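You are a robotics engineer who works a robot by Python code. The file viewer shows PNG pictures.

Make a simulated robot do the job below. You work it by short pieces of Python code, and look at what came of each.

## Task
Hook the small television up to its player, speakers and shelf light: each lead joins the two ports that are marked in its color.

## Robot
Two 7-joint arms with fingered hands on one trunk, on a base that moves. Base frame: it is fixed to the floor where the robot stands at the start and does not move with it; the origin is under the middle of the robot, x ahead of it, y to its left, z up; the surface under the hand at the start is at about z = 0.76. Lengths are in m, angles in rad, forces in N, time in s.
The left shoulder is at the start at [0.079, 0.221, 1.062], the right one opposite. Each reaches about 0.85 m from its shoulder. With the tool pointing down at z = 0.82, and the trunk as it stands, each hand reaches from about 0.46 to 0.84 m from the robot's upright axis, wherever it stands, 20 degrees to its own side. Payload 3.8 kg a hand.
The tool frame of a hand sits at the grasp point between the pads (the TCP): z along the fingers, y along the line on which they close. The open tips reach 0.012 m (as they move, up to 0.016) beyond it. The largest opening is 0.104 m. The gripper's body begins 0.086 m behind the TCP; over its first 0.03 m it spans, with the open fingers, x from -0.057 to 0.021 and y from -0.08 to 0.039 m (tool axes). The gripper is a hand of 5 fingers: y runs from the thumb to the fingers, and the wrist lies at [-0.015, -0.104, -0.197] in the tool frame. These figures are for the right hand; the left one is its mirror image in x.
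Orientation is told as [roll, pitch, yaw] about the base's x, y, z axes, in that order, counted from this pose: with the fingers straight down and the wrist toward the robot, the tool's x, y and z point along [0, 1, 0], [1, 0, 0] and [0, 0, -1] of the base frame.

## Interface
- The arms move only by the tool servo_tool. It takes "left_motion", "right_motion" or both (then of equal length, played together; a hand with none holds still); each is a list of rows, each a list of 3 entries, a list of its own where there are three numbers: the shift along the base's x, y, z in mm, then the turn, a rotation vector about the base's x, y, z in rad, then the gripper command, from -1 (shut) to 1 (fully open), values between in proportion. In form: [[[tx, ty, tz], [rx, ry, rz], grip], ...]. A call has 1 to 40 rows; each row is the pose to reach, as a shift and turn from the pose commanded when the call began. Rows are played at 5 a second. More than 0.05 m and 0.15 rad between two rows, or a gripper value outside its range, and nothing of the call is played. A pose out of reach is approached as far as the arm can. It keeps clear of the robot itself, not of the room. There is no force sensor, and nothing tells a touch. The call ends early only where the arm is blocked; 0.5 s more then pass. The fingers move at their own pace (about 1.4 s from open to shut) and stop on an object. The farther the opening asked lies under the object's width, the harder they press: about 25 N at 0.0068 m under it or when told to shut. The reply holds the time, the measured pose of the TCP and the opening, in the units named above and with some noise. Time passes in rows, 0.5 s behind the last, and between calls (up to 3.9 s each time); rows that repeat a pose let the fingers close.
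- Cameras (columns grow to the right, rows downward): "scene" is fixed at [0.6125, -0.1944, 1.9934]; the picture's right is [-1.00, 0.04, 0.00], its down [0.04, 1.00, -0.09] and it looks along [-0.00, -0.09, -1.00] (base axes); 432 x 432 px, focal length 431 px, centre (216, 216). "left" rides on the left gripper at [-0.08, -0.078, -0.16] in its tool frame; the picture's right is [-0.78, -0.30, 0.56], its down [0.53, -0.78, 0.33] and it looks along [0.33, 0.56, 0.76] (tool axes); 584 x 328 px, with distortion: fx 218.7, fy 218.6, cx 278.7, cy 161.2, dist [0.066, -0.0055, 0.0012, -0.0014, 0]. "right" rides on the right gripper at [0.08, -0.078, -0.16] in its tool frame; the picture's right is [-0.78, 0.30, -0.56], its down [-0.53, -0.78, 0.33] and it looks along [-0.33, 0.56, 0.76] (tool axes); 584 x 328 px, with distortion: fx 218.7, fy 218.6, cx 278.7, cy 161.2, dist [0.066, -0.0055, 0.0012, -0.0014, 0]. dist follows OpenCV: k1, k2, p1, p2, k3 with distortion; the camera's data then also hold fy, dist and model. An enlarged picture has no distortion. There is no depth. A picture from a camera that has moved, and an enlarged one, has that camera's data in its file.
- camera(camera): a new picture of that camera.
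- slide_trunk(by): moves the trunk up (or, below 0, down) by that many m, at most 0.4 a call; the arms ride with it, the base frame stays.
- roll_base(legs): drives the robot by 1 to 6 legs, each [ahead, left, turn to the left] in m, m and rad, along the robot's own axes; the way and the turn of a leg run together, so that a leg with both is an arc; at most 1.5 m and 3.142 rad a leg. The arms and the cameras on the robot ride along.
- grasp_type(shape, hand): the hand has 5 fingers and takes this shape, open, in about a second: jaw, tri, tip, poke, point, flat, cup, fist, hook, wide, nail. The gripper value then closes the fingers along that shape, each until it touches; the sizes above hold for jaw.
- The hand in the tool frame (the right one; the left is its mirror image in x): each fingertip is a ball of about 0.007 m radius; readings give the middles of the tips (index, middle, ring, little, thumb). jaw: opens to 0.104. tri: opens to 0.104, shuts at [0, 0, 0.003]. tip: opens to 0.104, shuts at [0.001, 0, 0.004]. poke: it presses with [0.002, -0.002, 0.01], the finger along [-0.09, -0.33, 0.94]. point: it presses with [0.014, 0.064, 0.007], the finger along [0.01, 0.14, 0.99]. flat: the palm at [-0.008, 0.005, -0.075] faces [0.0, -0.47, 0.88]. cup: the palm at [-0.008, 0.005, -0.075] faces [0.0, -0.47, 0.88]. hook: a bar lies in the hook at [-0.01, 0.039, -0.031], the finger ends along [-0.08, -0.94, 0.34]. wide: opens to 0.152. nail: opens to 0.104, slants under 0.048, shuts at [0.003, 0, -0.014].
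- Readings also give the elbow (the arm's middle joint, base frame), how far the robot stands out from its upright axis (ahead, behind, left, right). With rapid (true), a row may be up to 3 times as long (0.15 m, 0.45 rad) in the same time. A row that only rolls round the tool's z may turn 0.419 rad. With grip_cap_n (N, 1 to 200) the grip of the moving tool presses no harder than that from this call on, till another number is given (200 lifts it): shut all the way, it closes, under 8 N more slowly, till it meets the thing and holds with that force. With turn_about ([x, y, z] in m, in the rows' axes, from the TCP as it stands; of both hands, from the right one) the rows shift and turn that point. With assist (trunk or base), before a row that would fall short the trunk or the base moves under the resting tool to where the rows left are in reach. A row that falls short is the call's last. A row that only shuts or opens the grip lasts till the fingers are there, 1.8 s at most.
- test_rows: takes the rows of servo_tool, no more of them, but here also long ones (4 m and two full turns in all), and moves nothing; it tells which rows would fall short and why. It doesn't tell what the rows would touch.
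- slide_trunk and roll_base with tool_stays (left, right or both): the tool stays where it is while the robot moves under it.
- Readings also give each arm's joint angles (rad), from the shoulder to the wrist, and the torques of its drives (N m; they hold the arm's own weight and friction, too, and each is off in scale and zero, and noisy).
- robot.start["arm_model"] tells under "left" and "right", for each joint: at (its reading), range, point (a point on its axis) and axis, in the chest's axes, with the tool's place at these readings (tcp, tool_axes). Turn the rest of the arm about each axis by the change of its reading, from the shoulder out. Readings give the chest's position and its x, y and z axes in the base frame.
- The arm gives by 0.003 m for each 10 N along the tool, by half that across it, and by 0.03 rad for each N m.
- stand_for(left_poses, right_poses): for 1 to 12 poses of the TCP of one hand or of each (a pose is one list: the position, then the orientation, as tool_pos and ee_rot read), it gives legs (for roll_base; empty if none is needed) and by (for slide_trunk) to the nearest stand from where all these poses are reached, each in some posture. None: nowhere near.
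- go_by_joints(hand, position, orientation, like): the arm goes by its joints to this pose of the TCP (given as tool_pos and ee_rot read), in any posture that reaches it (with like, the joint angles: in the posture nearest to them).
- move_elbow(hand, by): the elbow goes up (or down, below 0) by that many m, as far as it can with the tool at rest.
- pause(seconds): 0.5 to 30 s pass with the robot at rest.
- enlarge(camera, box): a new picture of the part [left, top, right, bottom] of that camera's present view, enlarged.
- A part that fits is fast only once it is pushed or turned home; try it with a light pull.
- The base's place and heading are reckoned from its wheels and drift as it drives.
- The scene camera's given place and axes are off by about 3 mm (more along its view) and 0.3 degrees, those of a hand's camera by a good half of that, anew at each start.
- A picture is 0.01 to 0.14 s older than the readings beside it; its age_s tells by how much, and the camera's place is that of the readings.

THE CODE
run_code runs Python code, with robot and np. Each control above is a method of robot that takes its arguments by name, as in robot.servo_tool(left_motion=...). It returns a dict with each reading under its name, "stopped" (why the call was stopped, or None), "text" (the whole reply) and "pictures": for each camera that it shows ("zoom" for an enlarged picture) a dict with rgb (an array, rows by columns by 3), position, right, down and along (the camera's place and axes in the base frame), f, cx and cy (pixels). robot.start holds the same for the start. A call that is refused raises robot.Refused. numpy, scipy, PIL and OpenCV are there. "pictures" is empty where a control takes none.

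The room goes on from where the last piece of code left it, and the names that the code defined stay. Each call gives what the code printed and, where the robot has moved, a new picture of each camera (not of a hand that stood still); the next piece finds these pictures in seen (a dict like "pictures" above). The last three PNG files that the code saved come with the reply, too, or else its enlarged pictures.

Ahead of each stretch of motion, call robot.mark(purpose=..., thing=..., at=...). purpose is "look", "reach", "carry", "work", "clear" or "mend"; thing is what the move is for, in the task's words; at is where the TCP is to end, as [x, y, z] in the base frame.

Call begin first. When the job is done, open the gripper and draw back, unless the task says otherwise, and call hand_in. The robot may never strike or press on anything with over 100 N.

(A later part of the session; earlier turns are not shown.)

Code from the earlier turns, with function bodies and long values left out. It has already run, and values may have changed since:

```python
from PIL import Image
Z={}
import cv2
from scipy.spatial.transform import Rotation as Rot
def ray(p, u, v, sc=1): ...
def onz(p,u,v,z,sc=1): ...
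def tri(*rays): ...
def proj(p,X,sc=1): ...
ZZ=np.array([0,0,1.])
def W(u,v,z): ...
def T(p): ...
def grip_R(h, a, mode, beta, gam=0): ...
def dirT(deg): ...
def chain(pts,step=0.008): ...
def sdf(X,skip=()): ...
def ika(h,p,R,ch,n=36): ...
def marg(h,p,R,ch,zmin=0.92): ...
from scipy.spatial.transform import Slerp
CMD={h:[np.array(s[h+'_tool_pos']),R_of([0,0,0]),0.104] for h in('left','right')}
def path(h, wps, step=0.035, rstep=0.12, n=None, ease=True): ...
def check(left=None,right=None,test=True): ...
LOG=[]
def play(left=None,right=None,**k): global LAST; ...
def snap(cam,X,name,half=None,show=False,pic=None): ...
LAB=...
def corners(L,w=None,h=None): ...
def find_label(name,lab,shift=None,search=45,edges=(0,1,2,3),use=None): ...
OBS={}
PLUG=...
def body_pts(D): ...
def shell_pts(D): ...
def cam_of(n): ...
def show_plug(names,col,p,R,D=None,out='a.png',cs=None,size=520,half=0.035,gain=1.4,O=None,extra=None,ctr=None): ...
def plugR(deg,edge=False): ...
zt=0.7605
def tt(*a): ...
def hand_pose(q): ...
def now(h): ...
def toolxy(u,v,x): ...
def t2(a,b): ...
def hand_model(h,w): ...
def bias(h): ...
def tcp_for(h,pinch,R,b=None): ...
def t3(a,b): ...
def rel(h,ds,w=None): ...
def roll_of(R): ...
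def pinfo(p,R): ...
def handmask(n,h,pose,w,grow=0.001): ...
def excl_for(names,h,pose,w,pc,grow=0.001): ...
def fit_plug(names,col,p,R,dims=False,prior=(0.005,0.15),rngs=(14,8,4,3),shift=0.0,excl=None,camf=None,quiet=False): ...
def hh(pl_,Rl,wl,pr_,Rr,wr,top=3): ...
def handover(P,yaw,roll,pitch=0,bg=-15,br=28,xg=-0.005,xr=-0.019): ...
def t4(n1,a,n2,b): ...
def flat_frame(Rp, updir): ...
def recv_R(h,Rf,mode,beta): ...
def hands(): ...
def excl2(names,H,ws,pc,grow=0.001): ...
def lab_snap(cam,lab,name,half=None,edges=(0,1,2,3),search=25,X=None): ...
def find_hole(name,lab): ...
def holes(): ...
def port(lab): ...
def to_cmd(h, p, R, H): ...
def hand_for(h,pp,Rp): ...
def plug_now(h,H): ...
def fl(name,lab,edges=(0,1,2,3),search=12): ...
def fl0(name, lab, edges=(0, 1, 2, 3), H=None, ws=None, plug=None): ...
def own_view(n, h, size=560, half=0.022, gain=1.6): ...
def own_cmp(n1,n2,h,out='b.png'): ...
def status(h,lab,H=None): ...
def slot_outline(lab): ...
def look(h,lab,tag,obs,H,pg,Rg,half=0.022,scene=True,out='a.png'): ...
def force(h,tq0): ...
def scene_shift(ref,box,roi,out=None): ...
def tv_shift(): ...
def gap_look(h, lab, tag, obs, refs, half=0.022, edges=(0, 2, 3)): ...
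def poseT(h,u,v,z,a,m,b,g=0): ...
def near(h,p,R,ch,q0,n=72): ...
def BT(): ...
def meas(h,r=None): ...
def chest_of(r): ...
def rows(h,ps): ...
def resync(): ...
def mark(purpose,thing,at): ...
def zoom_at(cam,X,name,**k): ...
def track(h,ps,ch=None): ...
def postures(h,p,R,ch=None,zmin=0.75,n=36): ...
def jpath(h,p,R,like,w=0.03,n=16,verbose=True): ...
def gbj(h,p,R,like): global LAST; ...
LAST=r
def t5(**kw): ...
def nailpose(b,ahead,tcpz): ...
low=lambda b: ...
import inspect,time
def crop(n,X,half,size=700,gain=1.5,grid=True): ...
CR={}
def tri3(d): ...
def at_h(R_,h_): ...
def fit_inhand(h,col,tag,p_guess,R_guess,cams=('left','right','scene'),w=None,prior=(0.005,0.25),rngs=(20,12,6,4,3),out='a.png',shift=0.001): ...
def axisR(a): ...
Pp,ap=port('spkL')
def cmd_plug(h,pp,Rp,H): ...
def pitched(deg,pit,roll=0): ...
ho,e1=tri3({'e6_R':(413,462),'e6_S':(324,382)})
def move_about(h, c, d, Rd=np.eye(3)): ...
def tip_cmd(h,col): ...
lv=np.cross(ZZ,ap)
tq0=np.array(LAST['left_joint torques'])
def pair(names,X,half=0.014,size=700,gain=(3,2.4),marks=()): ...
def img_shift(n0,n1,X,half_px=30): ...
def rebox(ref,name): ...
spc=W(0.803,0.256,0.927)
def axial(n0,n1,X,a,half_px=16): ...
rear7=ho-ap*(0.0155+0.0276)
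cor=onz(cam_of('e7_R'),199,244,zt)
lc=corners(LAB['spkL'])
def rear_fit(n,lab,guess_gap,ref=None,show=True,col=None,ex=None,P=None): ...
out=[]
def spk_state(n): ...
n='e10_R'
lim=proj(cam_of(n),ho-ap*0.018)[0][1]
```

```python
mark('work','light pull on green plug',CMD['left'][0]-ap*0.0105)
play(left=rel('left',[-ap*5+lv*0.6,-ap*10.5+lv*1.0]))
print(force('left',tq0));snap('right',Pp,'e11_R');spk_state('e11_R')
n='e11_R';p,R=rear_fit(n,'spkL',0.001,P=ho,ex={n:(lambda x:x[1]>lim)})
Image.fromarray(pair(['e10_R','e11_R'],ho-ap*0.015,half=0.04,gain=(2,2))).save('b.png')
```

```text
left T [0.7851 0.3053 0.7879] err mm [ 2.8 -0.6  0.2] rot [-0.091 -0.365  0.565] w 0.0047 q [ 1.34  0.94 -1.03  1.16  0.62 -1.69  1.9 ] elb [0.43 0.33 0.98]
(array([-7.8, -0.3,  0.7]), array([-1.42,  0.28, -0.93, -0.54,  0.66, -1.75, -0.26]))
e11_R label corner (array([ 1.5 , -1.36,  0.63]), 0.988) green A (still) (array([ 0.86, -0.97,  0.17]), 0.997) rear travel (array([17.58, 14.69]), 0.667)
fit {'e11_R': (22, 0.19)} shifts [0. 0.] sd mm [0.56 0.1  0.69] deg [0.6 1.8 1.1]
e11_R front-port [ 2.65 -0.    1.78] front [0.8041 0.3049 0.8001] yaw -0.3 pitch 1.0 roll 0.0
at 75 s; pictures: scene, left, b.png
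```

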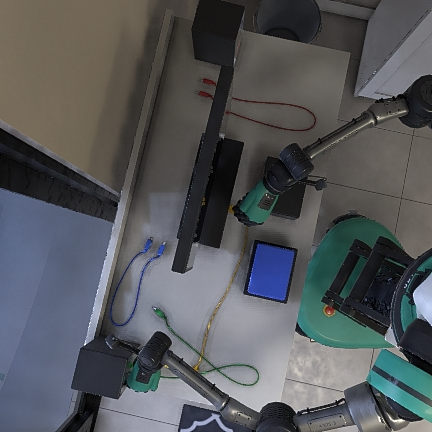

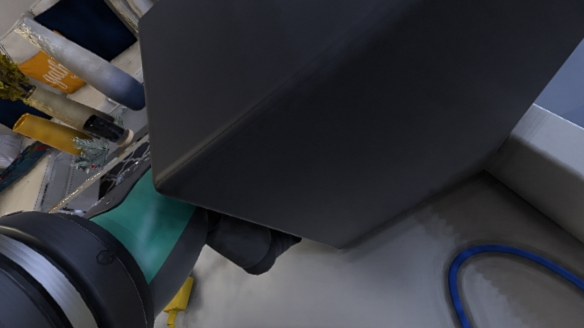

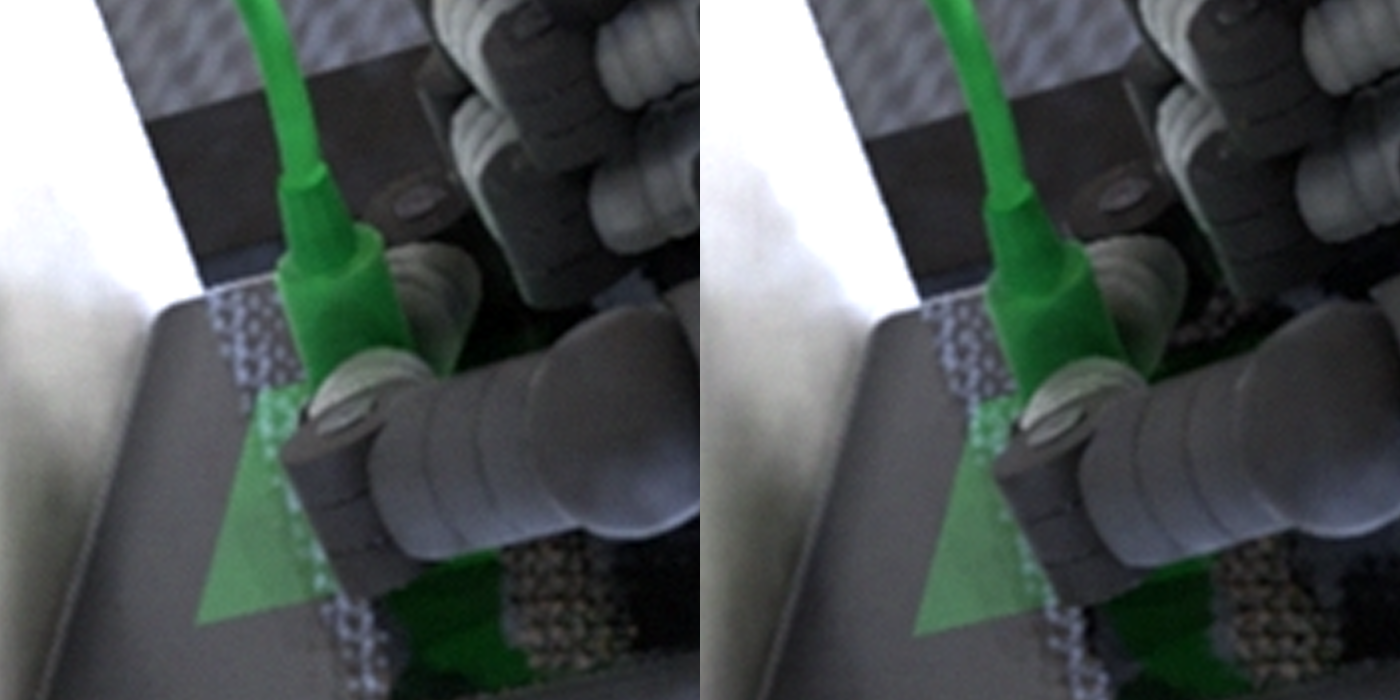

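```python
yb=W(0.645,0.29,0.767)
snap('left',yb,'f0_l',half=45);snap('right',yb,'f0_r');snap('scene',yb,'f0_s')
Image.fromarray(np.concatenate([crop(n,yb,0.07,size=600,gain=1.4)[0] for n in('f0_l','f0_r','f0_s')],1)).save('a.png')
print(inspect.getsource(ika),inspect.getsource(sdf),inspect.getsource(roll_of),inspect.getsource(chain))
```

```text
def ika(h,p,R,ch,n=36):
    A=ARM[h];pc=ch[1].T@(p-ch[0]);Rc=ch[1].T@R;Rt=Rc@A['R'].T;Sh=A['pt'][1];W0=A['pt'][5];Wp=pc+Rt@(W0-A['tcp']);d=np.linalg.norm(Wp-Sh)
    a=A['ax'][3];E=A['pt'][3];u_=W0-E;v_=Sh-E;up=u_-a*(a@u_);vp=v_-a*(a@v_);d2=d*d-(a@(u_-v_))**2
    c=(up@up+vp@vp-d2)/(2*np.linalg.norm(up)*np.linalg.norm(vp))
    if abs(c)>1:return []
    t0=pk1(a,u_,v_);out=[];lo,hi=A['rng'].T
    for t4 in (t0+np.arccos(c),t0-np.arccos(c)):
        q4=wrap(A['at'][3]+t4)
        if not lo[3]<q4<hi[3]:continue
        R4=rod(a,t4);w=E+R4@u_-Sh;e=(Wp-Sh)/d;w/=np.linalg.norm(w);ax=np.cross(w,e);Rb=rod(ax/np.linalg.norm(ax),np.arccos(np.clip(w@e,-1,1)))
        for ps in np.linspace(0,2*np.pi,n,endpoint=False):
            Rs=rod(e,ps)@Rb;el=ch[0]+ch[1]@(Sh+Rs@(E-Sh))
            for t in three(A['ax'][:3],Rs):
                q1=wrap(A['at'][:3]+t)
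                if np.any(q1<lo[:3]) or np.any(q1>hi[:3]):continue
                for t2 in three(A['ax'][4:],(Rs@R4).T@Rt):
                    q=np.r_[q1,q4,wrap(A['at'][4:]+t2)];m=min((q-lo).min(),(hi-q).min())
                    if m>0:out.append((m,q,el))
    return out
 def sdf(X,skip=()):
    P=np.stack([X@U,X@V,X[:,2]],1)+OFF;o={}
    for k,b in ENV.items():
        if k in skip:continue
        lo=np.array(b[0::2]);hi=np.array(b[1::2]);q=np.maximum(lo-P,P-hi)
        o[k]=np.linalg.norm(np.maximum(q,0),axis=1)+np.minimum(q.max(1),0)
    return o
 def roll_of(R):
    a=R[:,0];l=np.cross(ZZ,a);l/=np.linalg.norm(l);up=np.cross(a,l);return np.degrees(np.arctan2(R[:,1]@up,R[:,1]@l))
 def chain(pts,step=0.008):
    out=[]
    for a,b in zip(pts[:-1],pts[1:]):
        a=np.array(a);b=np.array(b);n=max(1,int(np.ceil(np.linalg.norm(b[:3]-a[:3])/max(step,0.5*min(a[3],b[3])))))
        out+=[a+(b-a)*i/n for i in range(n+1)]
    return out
at 75 s; pictures: a.png
```

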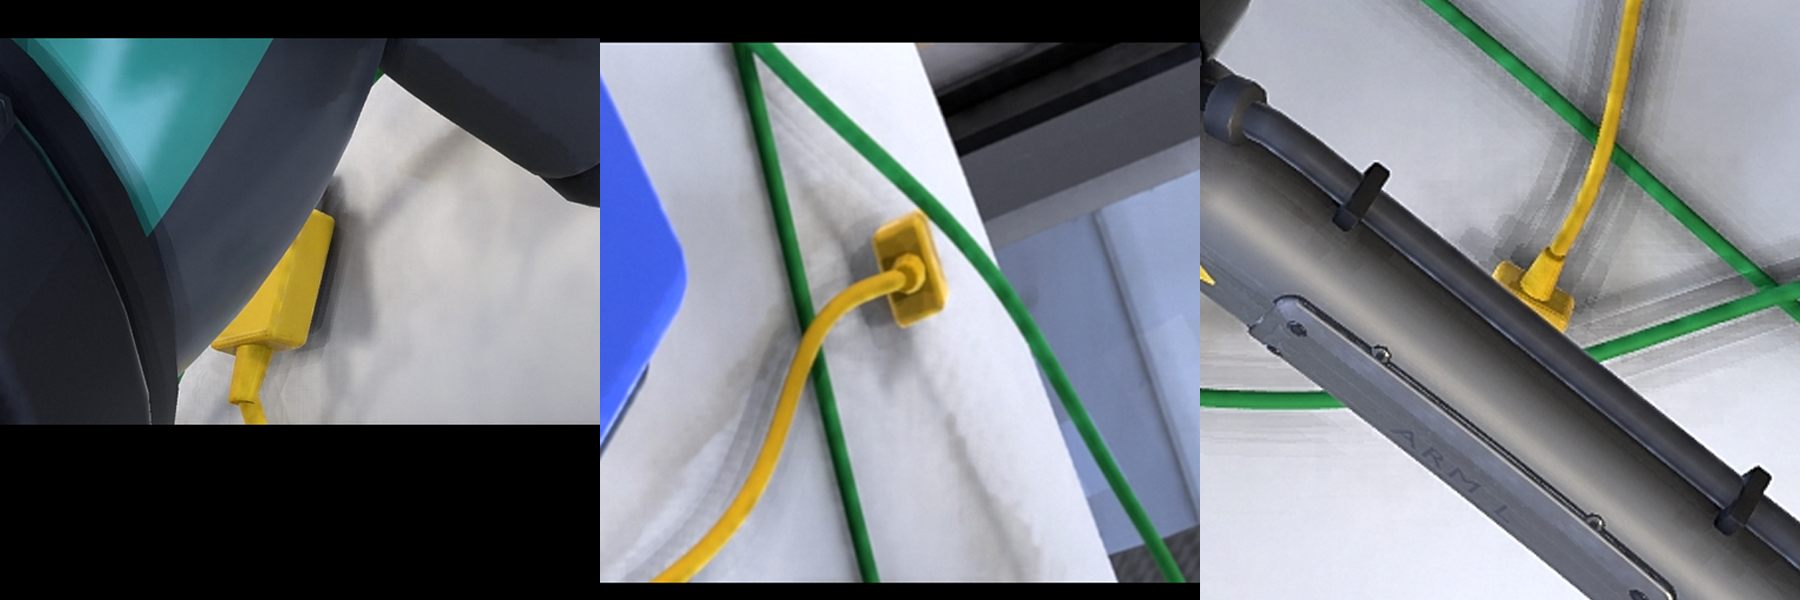

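```python
p,R,w=CMD['left']
pY,RY=poseT('left',0.640,0.262,0.845,75,'L',25)
Rmid=Slerp([0,1],Rot.from_matrix([R,RY]))(0.12).as_matrix()
open_=[(p+ap*0.0025,R,0.028)]
wl=[(p-ap*0.006+ZZ*0.022,R,0.028),(p-ap*0.05+ZZ*0.06,Rmid,0.03),(pY,RY,0.04)]
ps=path('left',wl);check(left=ps);o=track('left',ps)
for x in o:print(x)
for lean in(20,25,30):
    print(lean,'pick',round(marg('left',*poseT('left',0.645,0.285,0.77,75,'L',lean),chest_of(LAST)),2),'player',[round(marg('left',*poseT('left',u,-0.25,0.799,-0.7,'L',lean),chest_of(LAST)),2) for u in(0.39,0.435)])
```

```text
left 19 rows; min clear ((9, 'Lspk', 'palm'), 0)
every row is in reach
left fingertips at the last pose, as now bent (base frame): [[0.686, 0.085, 0.86], [0.674, 0.083, 0.906], [0.678, 0.094, 0.919], [0.682, 0.103, 0.928], [0.668, 0.093, 0.861]]
left track: unreachable [] min margin 0.21 max jump 0.27 min clear (9, 'Lspk', 'palm') end elbow [0.28 0.44 0.98] q [-0.13  1.28  0.4   2.2   0.69 -1.36  0.42]
(np.float64(0.25), np.float64(0.07), (9, 'Lspk', 'palm'), array([0.42, 0.33, 0.99]))
(np.float64(0.21), np.float64(0.13), (21, 'Lspk', 'index'), array([0.41, 0.35, 0.99]))
(np.float64(0.21), np.float64(0.14), (38, 'Lspk', 'index'), array([0.4 , 0.37, 1.01]))
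(np.float64(0.21), np.float64(0.09), (47, 'Lspk', 'index'), array([0.39, 0.38, 1.01]))
(np.float64(0.22), np.float64(0.08), (54, 'Lspk', 'index'), array([0.38, 0.39, 1.01]))
(np.float64(0.24), np.float64(0.09), (62, 'Lspk', 'index'), array([0.37, 0.39, 1.  ]))
(np.float64(0.26), np.float64(0.11), (69, 'Lspk', 'index'), array([0.36, 0.4 , 1.  ]))
(np.float64(0.28), np.float64(0.13), (77, 'Lspk', 'index'), array([0.35, 0.41, 1.  ]))
(np.float64(0.31), np.float64(0.15), (85, 'Lspk', 'index'), array([0.34, 0.41, 1.  ]))
(np.float64(0.41), np.float64(0.16), (90, 'table', 'thumb'), array([0.33, 0.42, 1.03]))
(np.float64(0.45), np.float64(0.27), (90, 'table', 'thumb'), array([0.32, 0.43, 1.03]))
(np.float64(0.41), np.float64(0.27), (90, 'table', 'thumb'), array([0.31, 0.43, 1.03]))
(np.float64(0.38), np.float64(0.19), (90, 'table', 'thumb'), array([0.3 , 0.43, 0.99]))
(np.float64(0.35), np.float64(0.1), (90, 'table', 'index'), array([0.29, 0.43, 0.99]))
(np.float64(0.33), np.float64(0.09), (89, 'table', 'index'), array([0.29, 0.43, 0.99]))
(np.float64(0.32), np.float64(0.09), (89, 'table', 'index'), array([0.28, 0.43, 0.99]))
(np.float64(0.31), np.float64(0.09), (88, 'table', 'index'), array([0.28, 0.44, 0.99]))
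(np.float64(0.31), np.float64(0.08), (87, 'table', 'index'), array([0.28, 0.44, 0.99]))
(np.float64(0.31), np.float64(0.08), (87, 'table', 'index'), array([0.28, 0.44, 0.98]))
20 pick 0.43 player [np.float64(0.37), np.float64(0.45)]
25 pick 0.4 player [np.float64(0.35), np.float64(0.42)]
30 pick 0.38 player [np.float64(0.33), np.float64(0.4)]
at 75 s; pictures: scene
```

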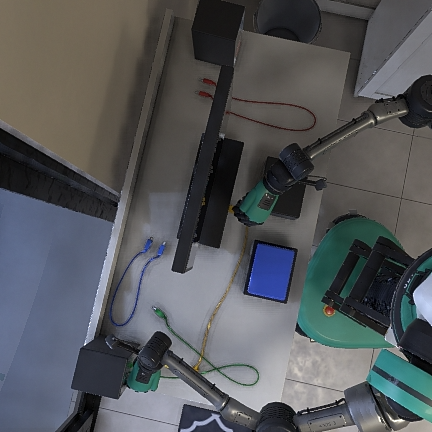

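```python
mark('clear','green plug at left speaker',p-ap*0.006+ZZ*0.022)
play(left=[(p,R,0.028)]+ps[:2],grip_cap_n=200)
mark('reach','yellow plug',pY)
ps2=path('left',wl[1:])
play(left=ps2)
def shape(h,s):
    global LAST
    r=robot.grasp_type(shape=s,hand=h);LAST=r;LOG.append({a:b for a,b in r.items() if a!='pictures'});CMD[h][2]=0.104;print('shape',s,r['stopped'],r[h+'_width'])
shape('left','tip')
snap('left',yb,'f1_l',half=36);snap('right',yb,'f1_r');snap('scene',yb,'f1_s')
Image.fromarray(np.concatenate([crop(n,yb,0.06,size=600,gain=1.4)[0] for n in('f1_l','f1_r','f1_s')],1)).save('a.png')
snap('right',Pp,'f1_R');snap('scene',Pp,'f1_S')
Image.fromarray(pair(['f1_R','f1_S'],ho-ap*0.012,half=0.035,gain=(2,1.8))).save('b.png')
```

```text
left T [0.7601 0.3083 0.8298] err mm [-0.7  1.7  0.7] rot [-0.114 -0.373  0.559] w 0.0281 q [ 1.37  1.06 -1.04  1.36  0.67 -1.77  1.86] elb [0.41 0.36 1.  ]
left T [0.638  0.2597 0.8471] err mm [-1.6 -0.7 -1.5] rot [-0.49  -0.103  0.459] w 0.0385 q [ 1.18  1.68 -1.05  2.2   0.82 -1.16  0.65] elb [0.28 0.45 1.08]
shape tip None 0.1023
at 82 s; pictures: scene, left, a.png, b.png
```

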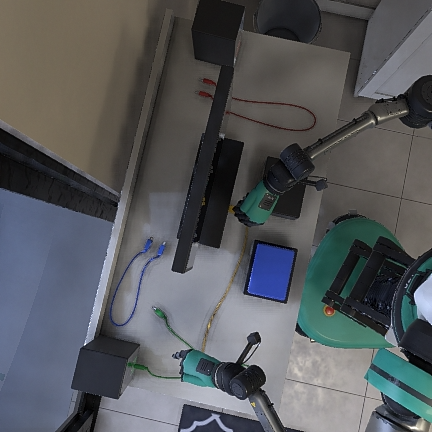

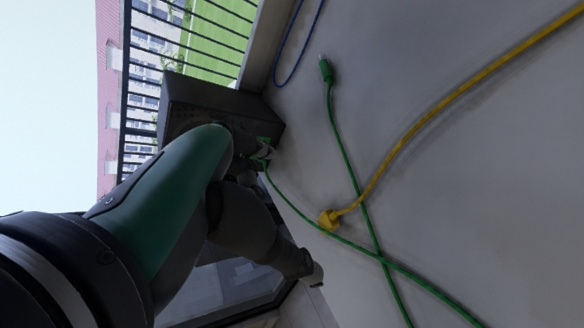

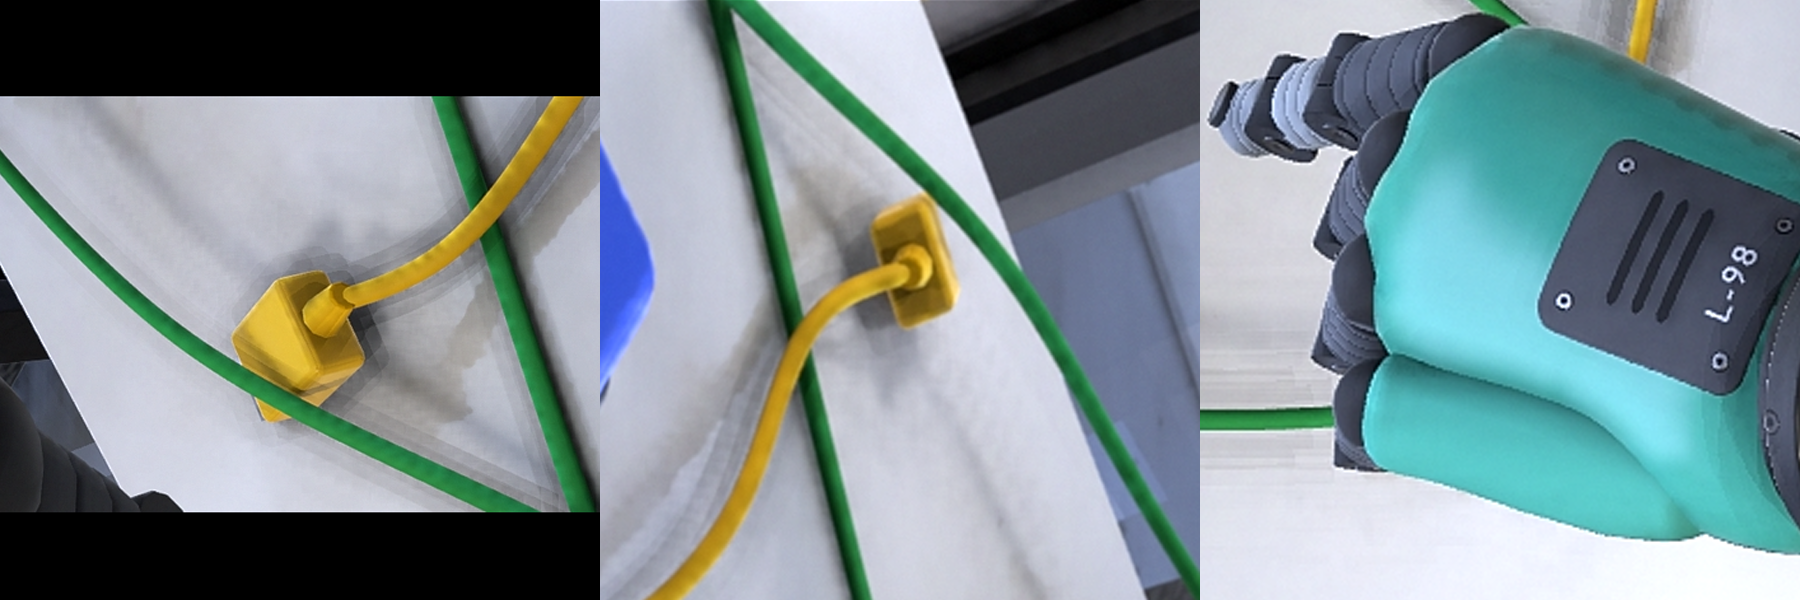

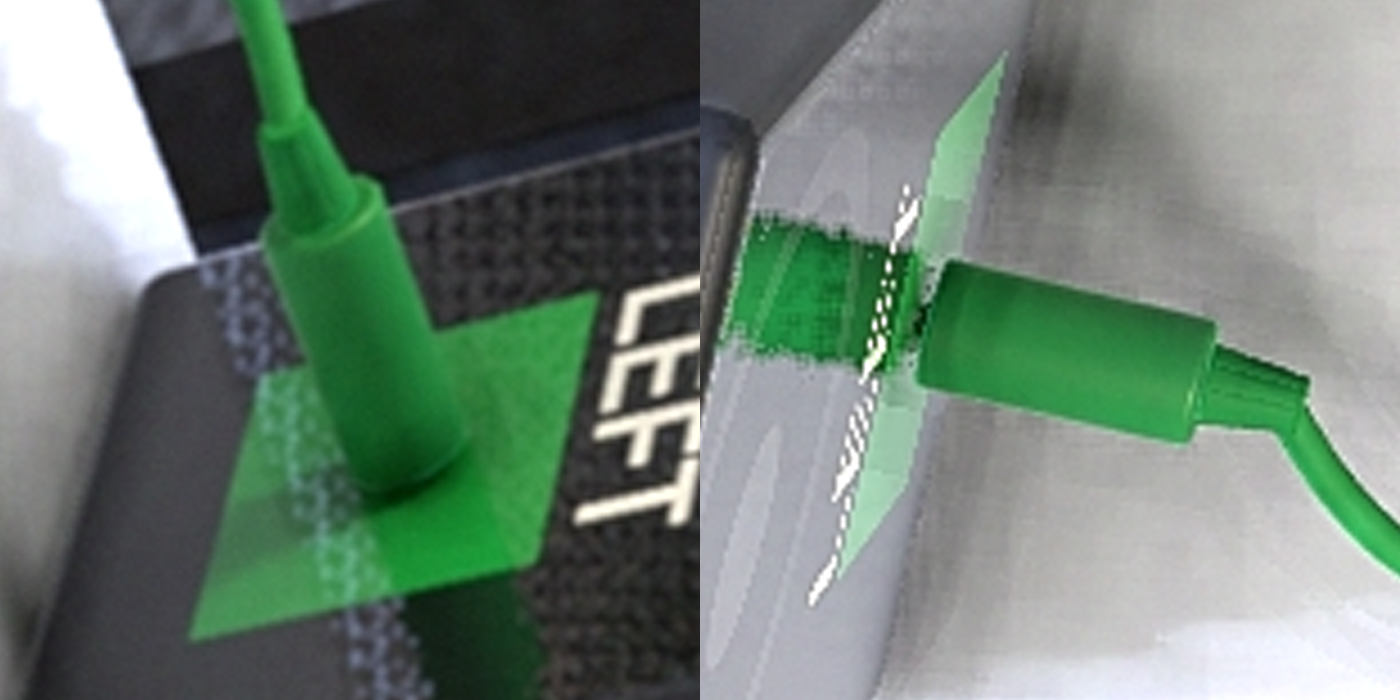

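```python
def tie(n,refs):
    c=cam_of(n);A=[];b=[]
    for lb,ed in refs:
        find_label(n,lb,search=15,edges=ed,use=c);uv=proj(c,corners(LAB[lb]))
        for e,Q in OBS.pop((n,lb)).items():
            d=uv[(e+1)%4]-uv[e];nn=np.array([-d[1],d[0]])/np.linalg.norm(d);A.append(nn);b.append(np.median((Q-uv[e])@nn))
    sh=np.linalg.lstsq(np.array(A),np.array(b),rcond=None)[0];c['cx']+=sh[0];c['cy']+=sh[1];print(n,'tie px',sh,np.round(np.array(A)@sh-b,1));return c
cs={'f1_R':tie('f1_R',[('spkL',(0,1,2,3))]),'f1_S':cam_of('f1_S')}
Pp,ap=port('spkL')
show_plug(['f1_R','f1_S'],'g',Pp,plugR(-0.5),cs=cs,half=0.028,size=800,gain=1.5,extra=[(corners(LAB['spkL']),(255,255,0),True)],ctr=Pp-ap*0.01)
q=robot.enlarge(camera='scene',box=[118,354,142,378])['pictures']['zoom'];Image.fromarray(cv2.resize(np.clip(q['rgb']*1.6,0,255).astype(np.uint8),None,fx=2,fy=2,interpolation=cv2.INTER_CUBIC)).save('b.png')
```

```text
f1_R tie px [3.808 1.675] [0.  0.1 0.  0.1]
at 82 s; pictures: a.png, b.png
```

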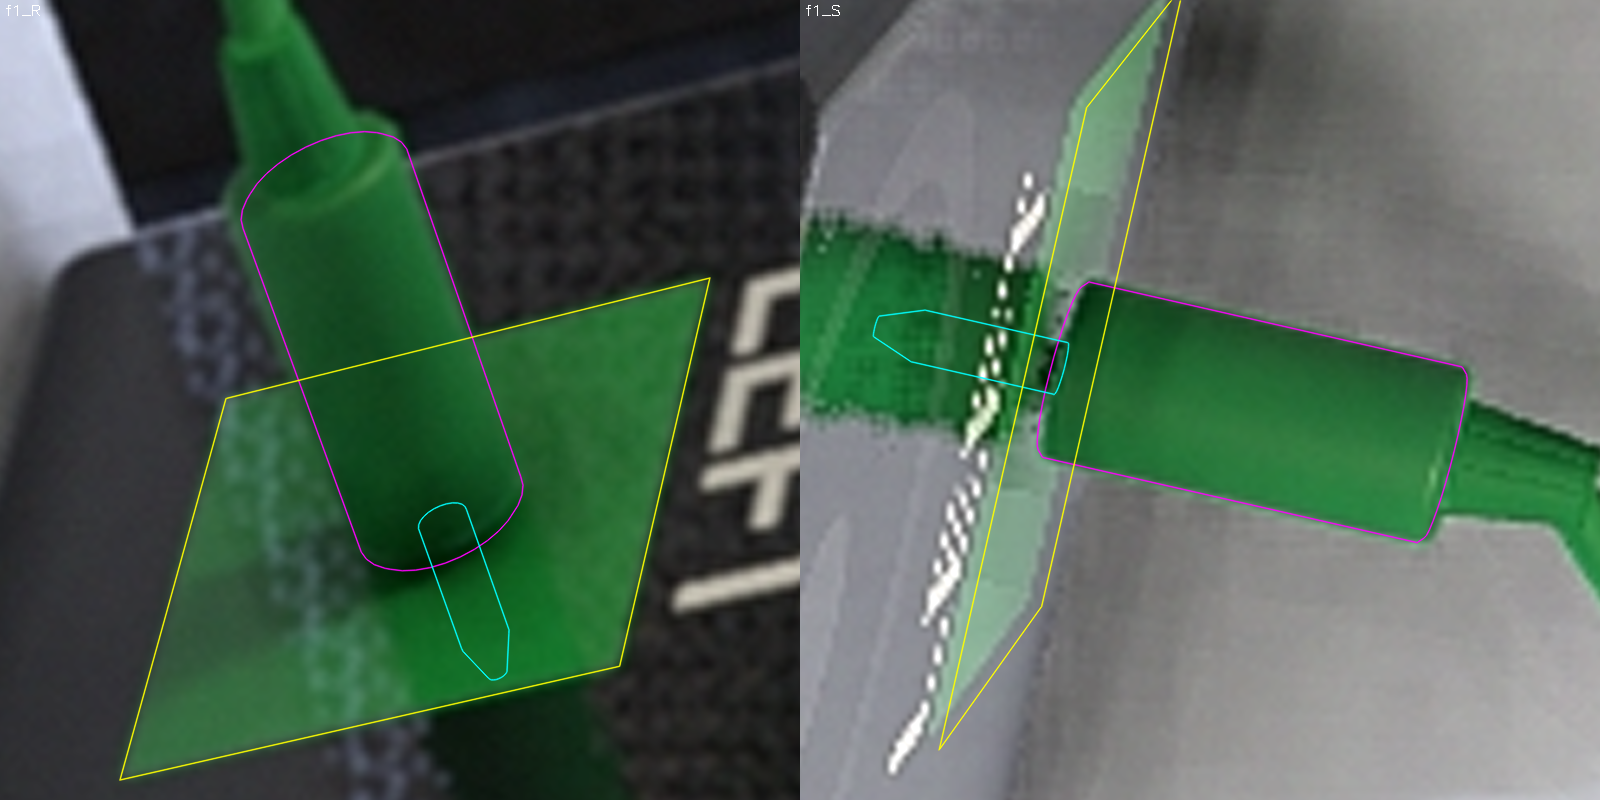

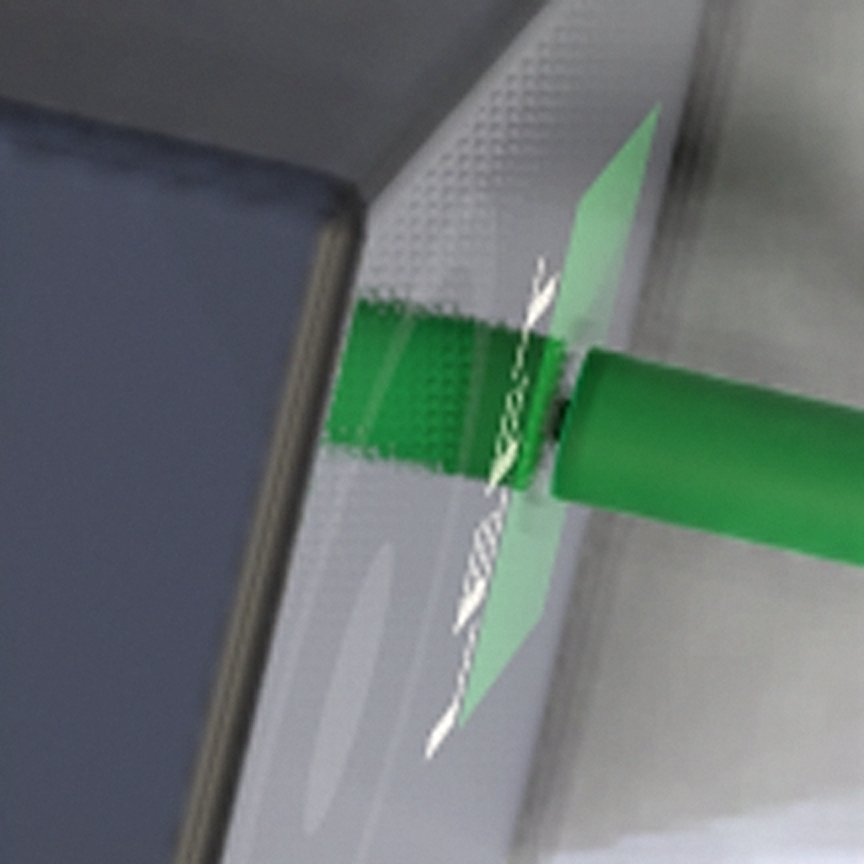

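```python
Lold=dict(LAB['spkL'])
print(find_label('f1_S','spkL',search=10,use=cam_of('f1_S')));OBS.pop(('f1_S','spkL'))
LAB['spkL']=dict(Lold,c=Lold['c']+ap*0.0009)
cs={'f1_R':tie('f1_R',[('spkL',(0,1,2,3))]),'f1_S':cam_of('f1_S')}
Pp,ap=port('spkL')
p,R,D=fit_plug(['f1_R','f1_S'],'g',Pp-ap*0.001,plugR(-0.5),camf=lambda n:cs[n],rngs=(5,3,2.5),prior=(0.002,0.08))
print(pinfo(p,R),'front-port',np.round(1000*plugR(-0.5).T@(p-Pp),2))
show_plug(['f1_R','f1_S'],'g',p,R,cs=cs,half=0.028,size=700,gain=1.5,O=fit_plug.O,extra=[(corners(LAB['spkL']),(255,255,0),True)],ctr=Pp-ap*0.01)
Py,ay=port('tvy');snap('right',Py-ay*0.01,'f1_yr',half=40);snap('scene',Py,'f1_ys',half=14)
cy={'f1_yr':tie('f1_yr',[('tvy',(0,1,2,3))]),'f1_ys':cam_of('f1_ys')}
show_plug(['f1_yr','f1_ys'],'y',Py,plugR(LAB['tvy']['yaw']),cs=cy,half=0.028,size=700,gain=1.8,extra=[(corners(LAB['tvy']),(0,255,0),True)],ctr=Py-ay*0.01,out='b.png')
```

```text
{0: 24, 1: 29, 2: 18, 3: 29}
f1_R tie px [3.2355 0.0559] [0.  0.1 0.  0.1]
fit {'f1_R': (40, 0.45), 'f1_S': (77, 0.19)} shifts [0. 0. 0. 0.] sd mm [0.12 0.17 0.3 ] deg [4.4 0.9 0.6]
front [0.8014 0.3045 0.7992] yaw -0.9 pitch 0.9 roll 2.5 front-port [-1.24 -0.03 -0.07]
f1_yr tie px [ 3.4302 -0.7891] [ 0.2 -0.1  0.2 -0.1]
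at 82 s; pictures: a.png, b.png
```

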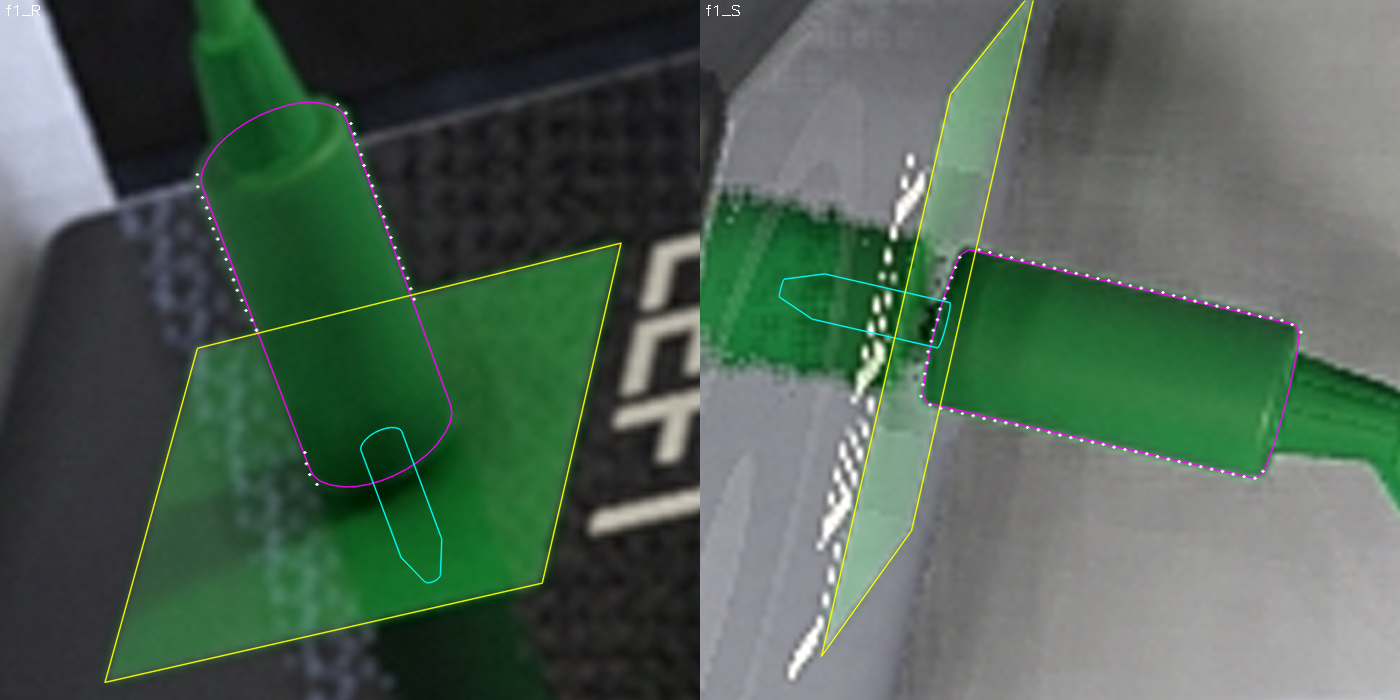

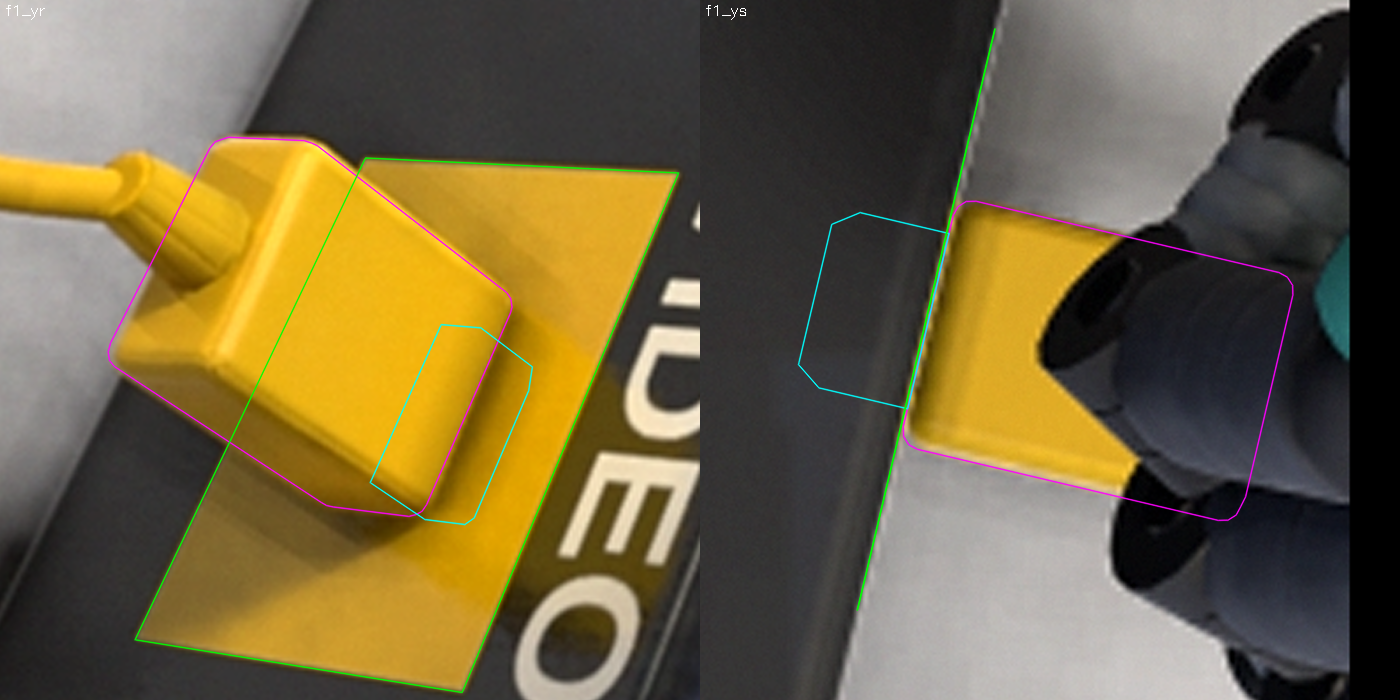

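```python
for n in('f1_l','f1_r','f0_l','f0_s'):CR[n]=crop(n,yb,0.06 if n[1]=='1' else 0.07,size=600)
rr,e=tri3({'f1_l':(347,295),'f1_r':(905,272)[0:1][0:0] or (305,272)});print('relief end',T(rr),e)
rc,e=tri3({'f1_l':(318,322),'f1_r':(316,263)});print('rear centre',T(rc),e)
a0=rc-rr;a0/=np.linalg.norm(a0);print(T(a0))
R0_=pitched(72,-14,5)
pyb,Ryb,D=fit_plug(['f1_l','f1_r','f0_l','f0_s'],'y',rc+R0_[:,0]*0.0278,R0_,shift=[0.0005,0.001,0.001,0.001],rngs=(16,10,6,4,3),prior=(0.004,0.2))
print(pinfo(pyb,Ryb));X=body_pts(PLUG['y'])@Ryb.T+pyb;print('lowest',X[:,2].min(),(shell_pts(PLUG['y'])@Ryb.T+pyb)[:,2].min())
show_plug(['f1_l','f1_r','f0_l','f0_s'],'y',pyb,Ryb,cs=fit_plug.cs,O=fit_plug.O,half=0.035,size=520,gain=1.2)
# green strand: match points of the left picture to the curve in the right picture
def curve_tri(n1,P1,n2,P2):
    from scipy.interpolate import splprep,splev
    tck,_=splprep(np.array(P2,float).T,s=0,k=min(3,len(P2)-1));Q=np.array(splev(np.linspace(-0.1,1.1,300),tck)).T
    R2=[ray(cam_of(n2),*CR[n2][1](*q)) for q in Q];out=[]
    for x in P1:
        r1=ray(cam_of(n1),*CR[n1][1](*x));d=[abs((r[0]-r1[0])@np.cross(r[1],r1[1]))/np.linalg.norm(np.cross(r[1],r1[1])) for r in R2]
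        out.append(tri(r1,R2[int(np.argmin(d))]))
    return out
GBc=curve_tri('f1_l',[(60,232),(130,302),(200,353),(280,398),(400,458),(500,503)],'f1_r',[(140,15),(240,112),(335,195),(405,275),(465,370),(520,485),(570,595)])
for X,e in GBc:print(T(X),e,'in plug frame',np.round(1000*Ryb.T@(X-pyb),1))
```

```text
relief end [0.6332 0.2736 0.7768] [1.5, 1.5]
rear centre [0.636  0.2839 0.7751] [1.6, 1.6]
[ 0.2557  0.9544 -0.1541]
fit {'f1_l': (67, 0.26), 'f1_r': (83, 0.15), 'f0_l': (42, 0.17), 'f0_s': (21, 0.09)} shifts [ 0.56  0.45  2.08  1.51  0.58  0.05 -1.24 -0.01] sd mm [0.42 0.36 0.44] deg [0.4 0.2 0.2]
front [0.6432 0.3097 0.7648] yaw 74.4 pitch -16.9 roll -0.1
lowest 0.7597678653530859 0.7605420799807558
[0.6963 0.3218 0.7831] [0.1, 0.1] in plug frame [ 19.5 -47.9  25. ]
[0.669  0.3156 0.7821] [0.0, 0.0] in plug frame [  7.  -23.3  20.2]
[0.6487 0.3087 0.7798] [0.1, 0.1] in plug frame [-3.9 -5.6 14.5]
[0.6308 0.3012 0.776 ] [0.1, 0.1] in plug frame [-14.3   9.6   7.3]
[0.6092 0.2919 0.7689] [0.1, 0.1] in plug frame [-26.3  28.   -3.7]
[0.5929 0.2834 0.765 ] [0.1, 0.1] in plug frame [-37.3  41.4 -11.1]
at 82 s; pictures: a.png
```

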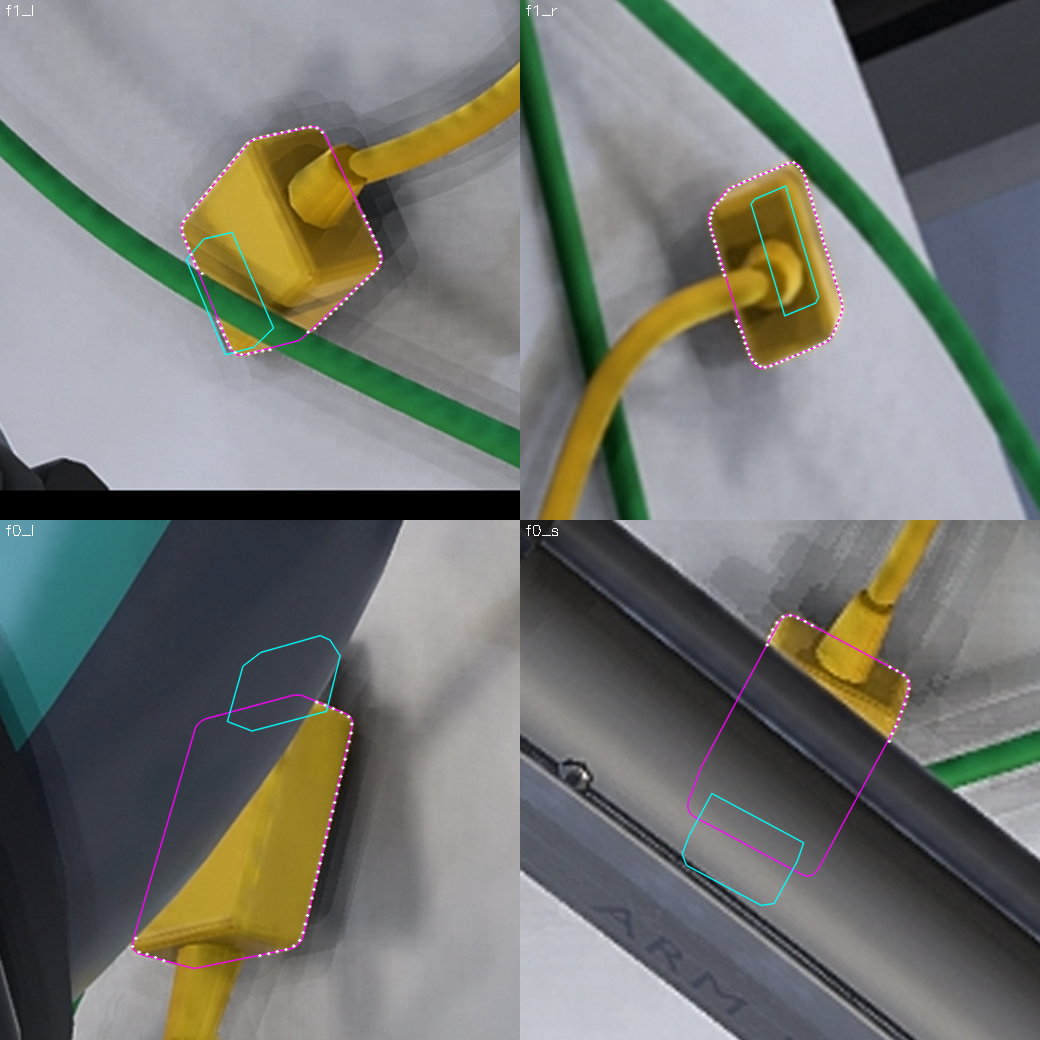

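```python
H={'left':hand_pose(Z['f1_l'])};print('cal-cmd',np.round(1000*T(H['left'][0]-CMD['left'][0]),1))
ay_=Ryb[:,0];ah=dirT(74.4)
RY=grip_R('left',ay_,'L',26);pinch=pyb-ay_*0.0195
pY=pinch-RY@np.array([-0.0005,-0.0015,0.0035]);print(T(pinch),T(pY))
def cc(p,R,f=0.5):
    a,b=to_cmd('left',p,R,H);return p+(a-p)*f,R
wl=[(*cc(pY-ah*0.026+ZZ*0.03,RY),0.04),(*cc(pY-ah*0.021+ZZ*0.002,RY),0.032)]
ps=path('left',wl,step=0.018)
ps+= [(cc(pY-ah*d+ZZ*z,RY)[0],RY,0.032) for d,z in((0.016,0.0),(0.008,0),(0.002,0),(0,0))]
check(left=ps)
mark('reach','yellow plug',ps[-1][0])
tq0=np.array(LAST['left_joint torques'])
play(left=ps)
snap('left',pinch,'f2_l',half=45);snap('right',pinch,'f2_r');snap('scene',pinch,'f2_s')
p,R,D=fit_plug(['f2_l','f2_r'],'y',pyb,Ryb,shift=[0.0003,0.0015],rngs=(14,8,5,3),prior=(0.003,0.1))
ph,Rh=hand_pose(Z['f2_l']);print(pinfo(p,R))
for f in(0,4):print('ball in plug frame',np.round(1000*R.T@(ph+Rh@np.array(LAST['left_fingertips'][f])-p),1))
show_plug(['f2_l','f2_r'],'y',p,R,cs=fit_plug.cs,O=fit_plug.O,half=0.04,size=700,gain=1.3,ctr=pinch)
```

```text
cal-cmd [-0.3  0.2 -1.3]
[0.6382 0.2918 0.7705] [0.6396 0.2913 0.774 ]
left 9 rows; min clear ((14, 'table', 'index'), 5)
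every row is in reach
left fingertips at the last pose, as now bent (base frame): [[0.742, 0.098, 0.772], [0.69, 0.129, 0.824], [0.693, 0.144, 0.833], [0.697, 0.154, 0.841], [0.64, 0.155, 0.773]]
left T [0.639  0.2912 0.7737] err mm [-0.8 -0.  -1. ] rot [-0.424  0.017  0.533] w 0.0298 q [ 1.16  1.76 -1.27  2.02  1.01 -0.68  0.59] elb [0.26 0.45 1.09]
fit {'f2_l': (64, 0.25), 'f2_r': (82, 0.22)} shifts [0.08 0.04 1.84 0.87] sd mm [0.52 0.34 0.42] deg [0.5 0.3 0.3]
front [0.6426 0.3106 0.7651] yaw 75.3 pitch -15.6 roll 0.0
ball in plug frame [-19.6 -25.9  -0.8]
ball in plug frame [-19.9  19.6  -0.2]
at 85 s; pictures: scene, left, a.png
```

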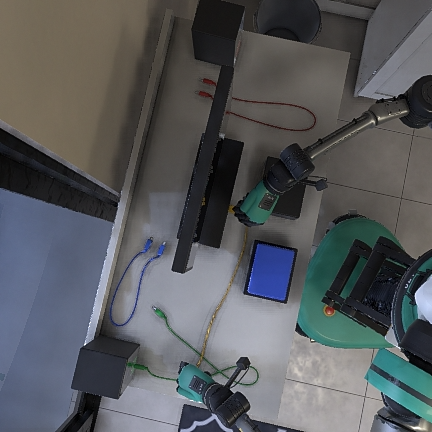

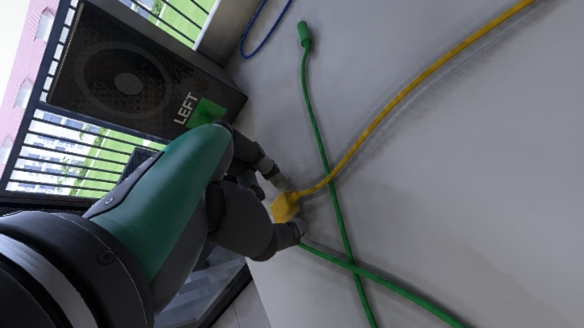

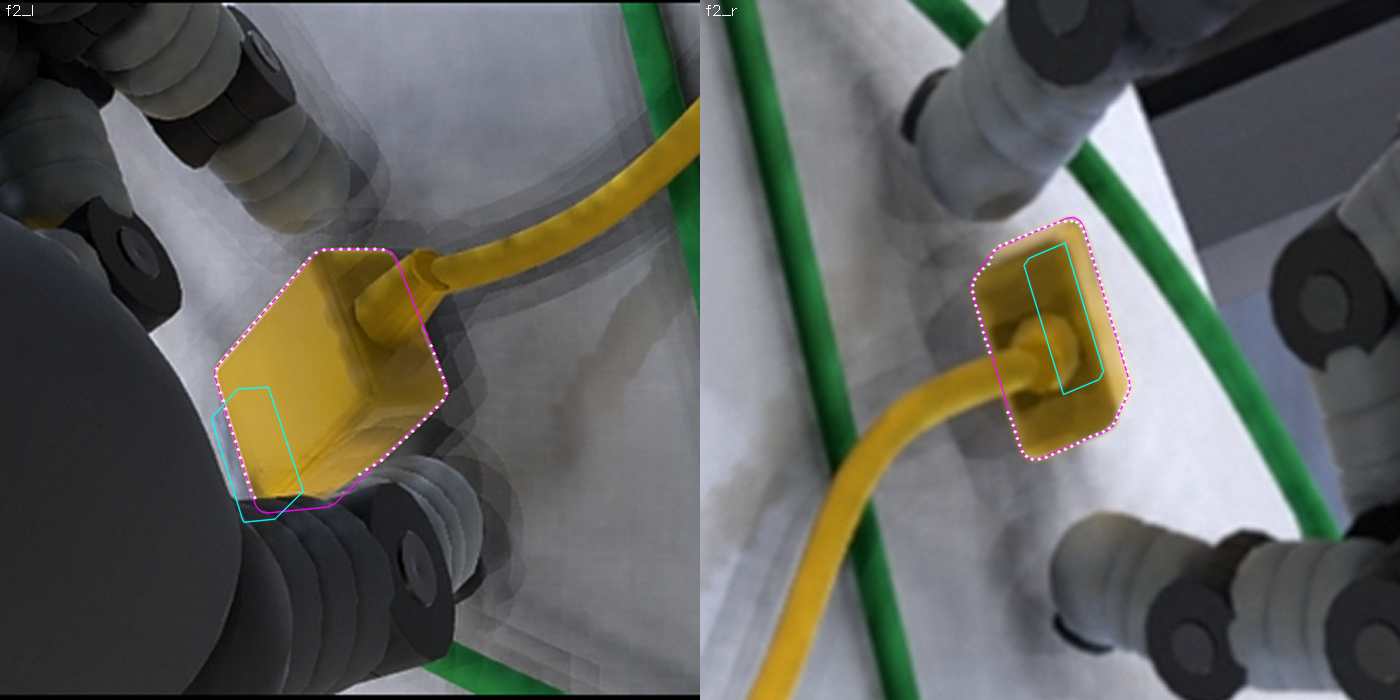

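```python
pyb,Ryb=p,R
play(left=rel('left',[[0,0,0]],0.0))
print(LAST['left_fingertips'])
if LAST['left_width']>0.012:
    p,R,w=CMD['left']
    wl=[(p-ah*0.035+ZZ*0.006,R,0.0),(p-ah*0.075+ZZ*0.05,R,0.0)]
    ps=path('left',wl,step=0.025)
    mark('carry','yellow plug to player',wl[-1][0])
    play(left=ps)
    ph2,Rh2=hand_pose(now('left'))
    pg=ph2+Rh2@(Rh.T@(pyb-ph));Rg=Rh2@Rh.T@Ryb
    pg,Rg,Hl=fit_inhand('left','y','f3',pg,Rg,cams=('left','right'),prior=(0.003,0.1),rngs=(14,8,4,3),shift=0.0015)
```

```text
left T [0.6389 0.2908 0.7737] err mm [-0.9 -0.4 -1. ] rot [-0.424  0.017  0.533] w 0.0106 q [ 1.16  1.76 -1.27  2.02  1.01 -0.68  0.59] elb [0.26 0.45 1.09]
[[-0.0003, 0.0126, 0.0037], [0.009, -0.0024, -0.053], [0.0253, -0.0068, -0.0617], [0.0355, -0.0065, -0.0655], [0.0024, -0.0159, 0.0026]]
at 86 s; pictures: scene, left
```

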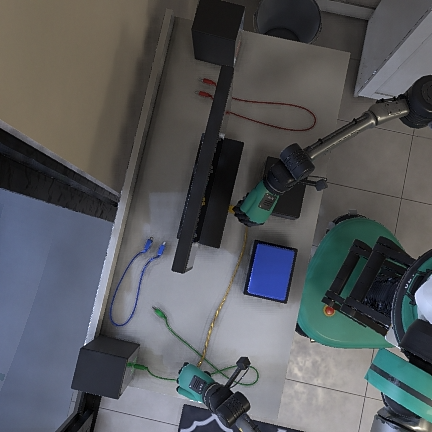

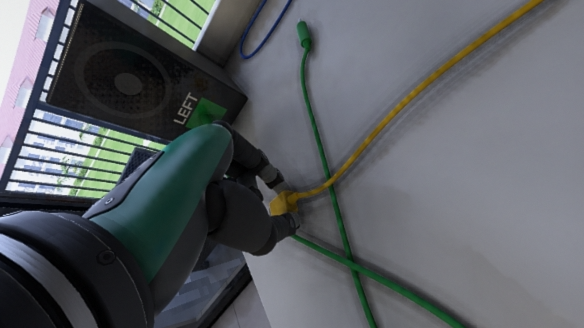

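```python
pg,Rg,Hl=fit_inhand('left','y','f3',pyb,Ryb,cams=('left','right'),prior=(0.003,0.2),rngs=(18,12,8,4,3),shift=0.0015)
ph,Rh=Hl
for f in(0,4):print('ball in plug frame',np.round(1000*Rg.T@(ph+Rh@np.array(LAST['left_fingertips'][f])-pg),1))
```

```text
fit {'f3_l': (32, 0.07), 'f3_r': (49, 0.15)} shifts [0.   0.   2.26 0.45] sd mm [0.71 0.46 0.54] deg [0.6 0.3 0.6]
front [0.6455 0.3104 0.7649] yaw 69.1 pitch -14.9 roll 2.2 | in hand front mm [18.6 -0.5 11.7] axis [0.909 0.09  0.407]
ball in plug frame [-19.2 -14.9   0.6]
ball in plug frame [-19.8  13.8   0.8]
at 86 s; pictures: a.png
```

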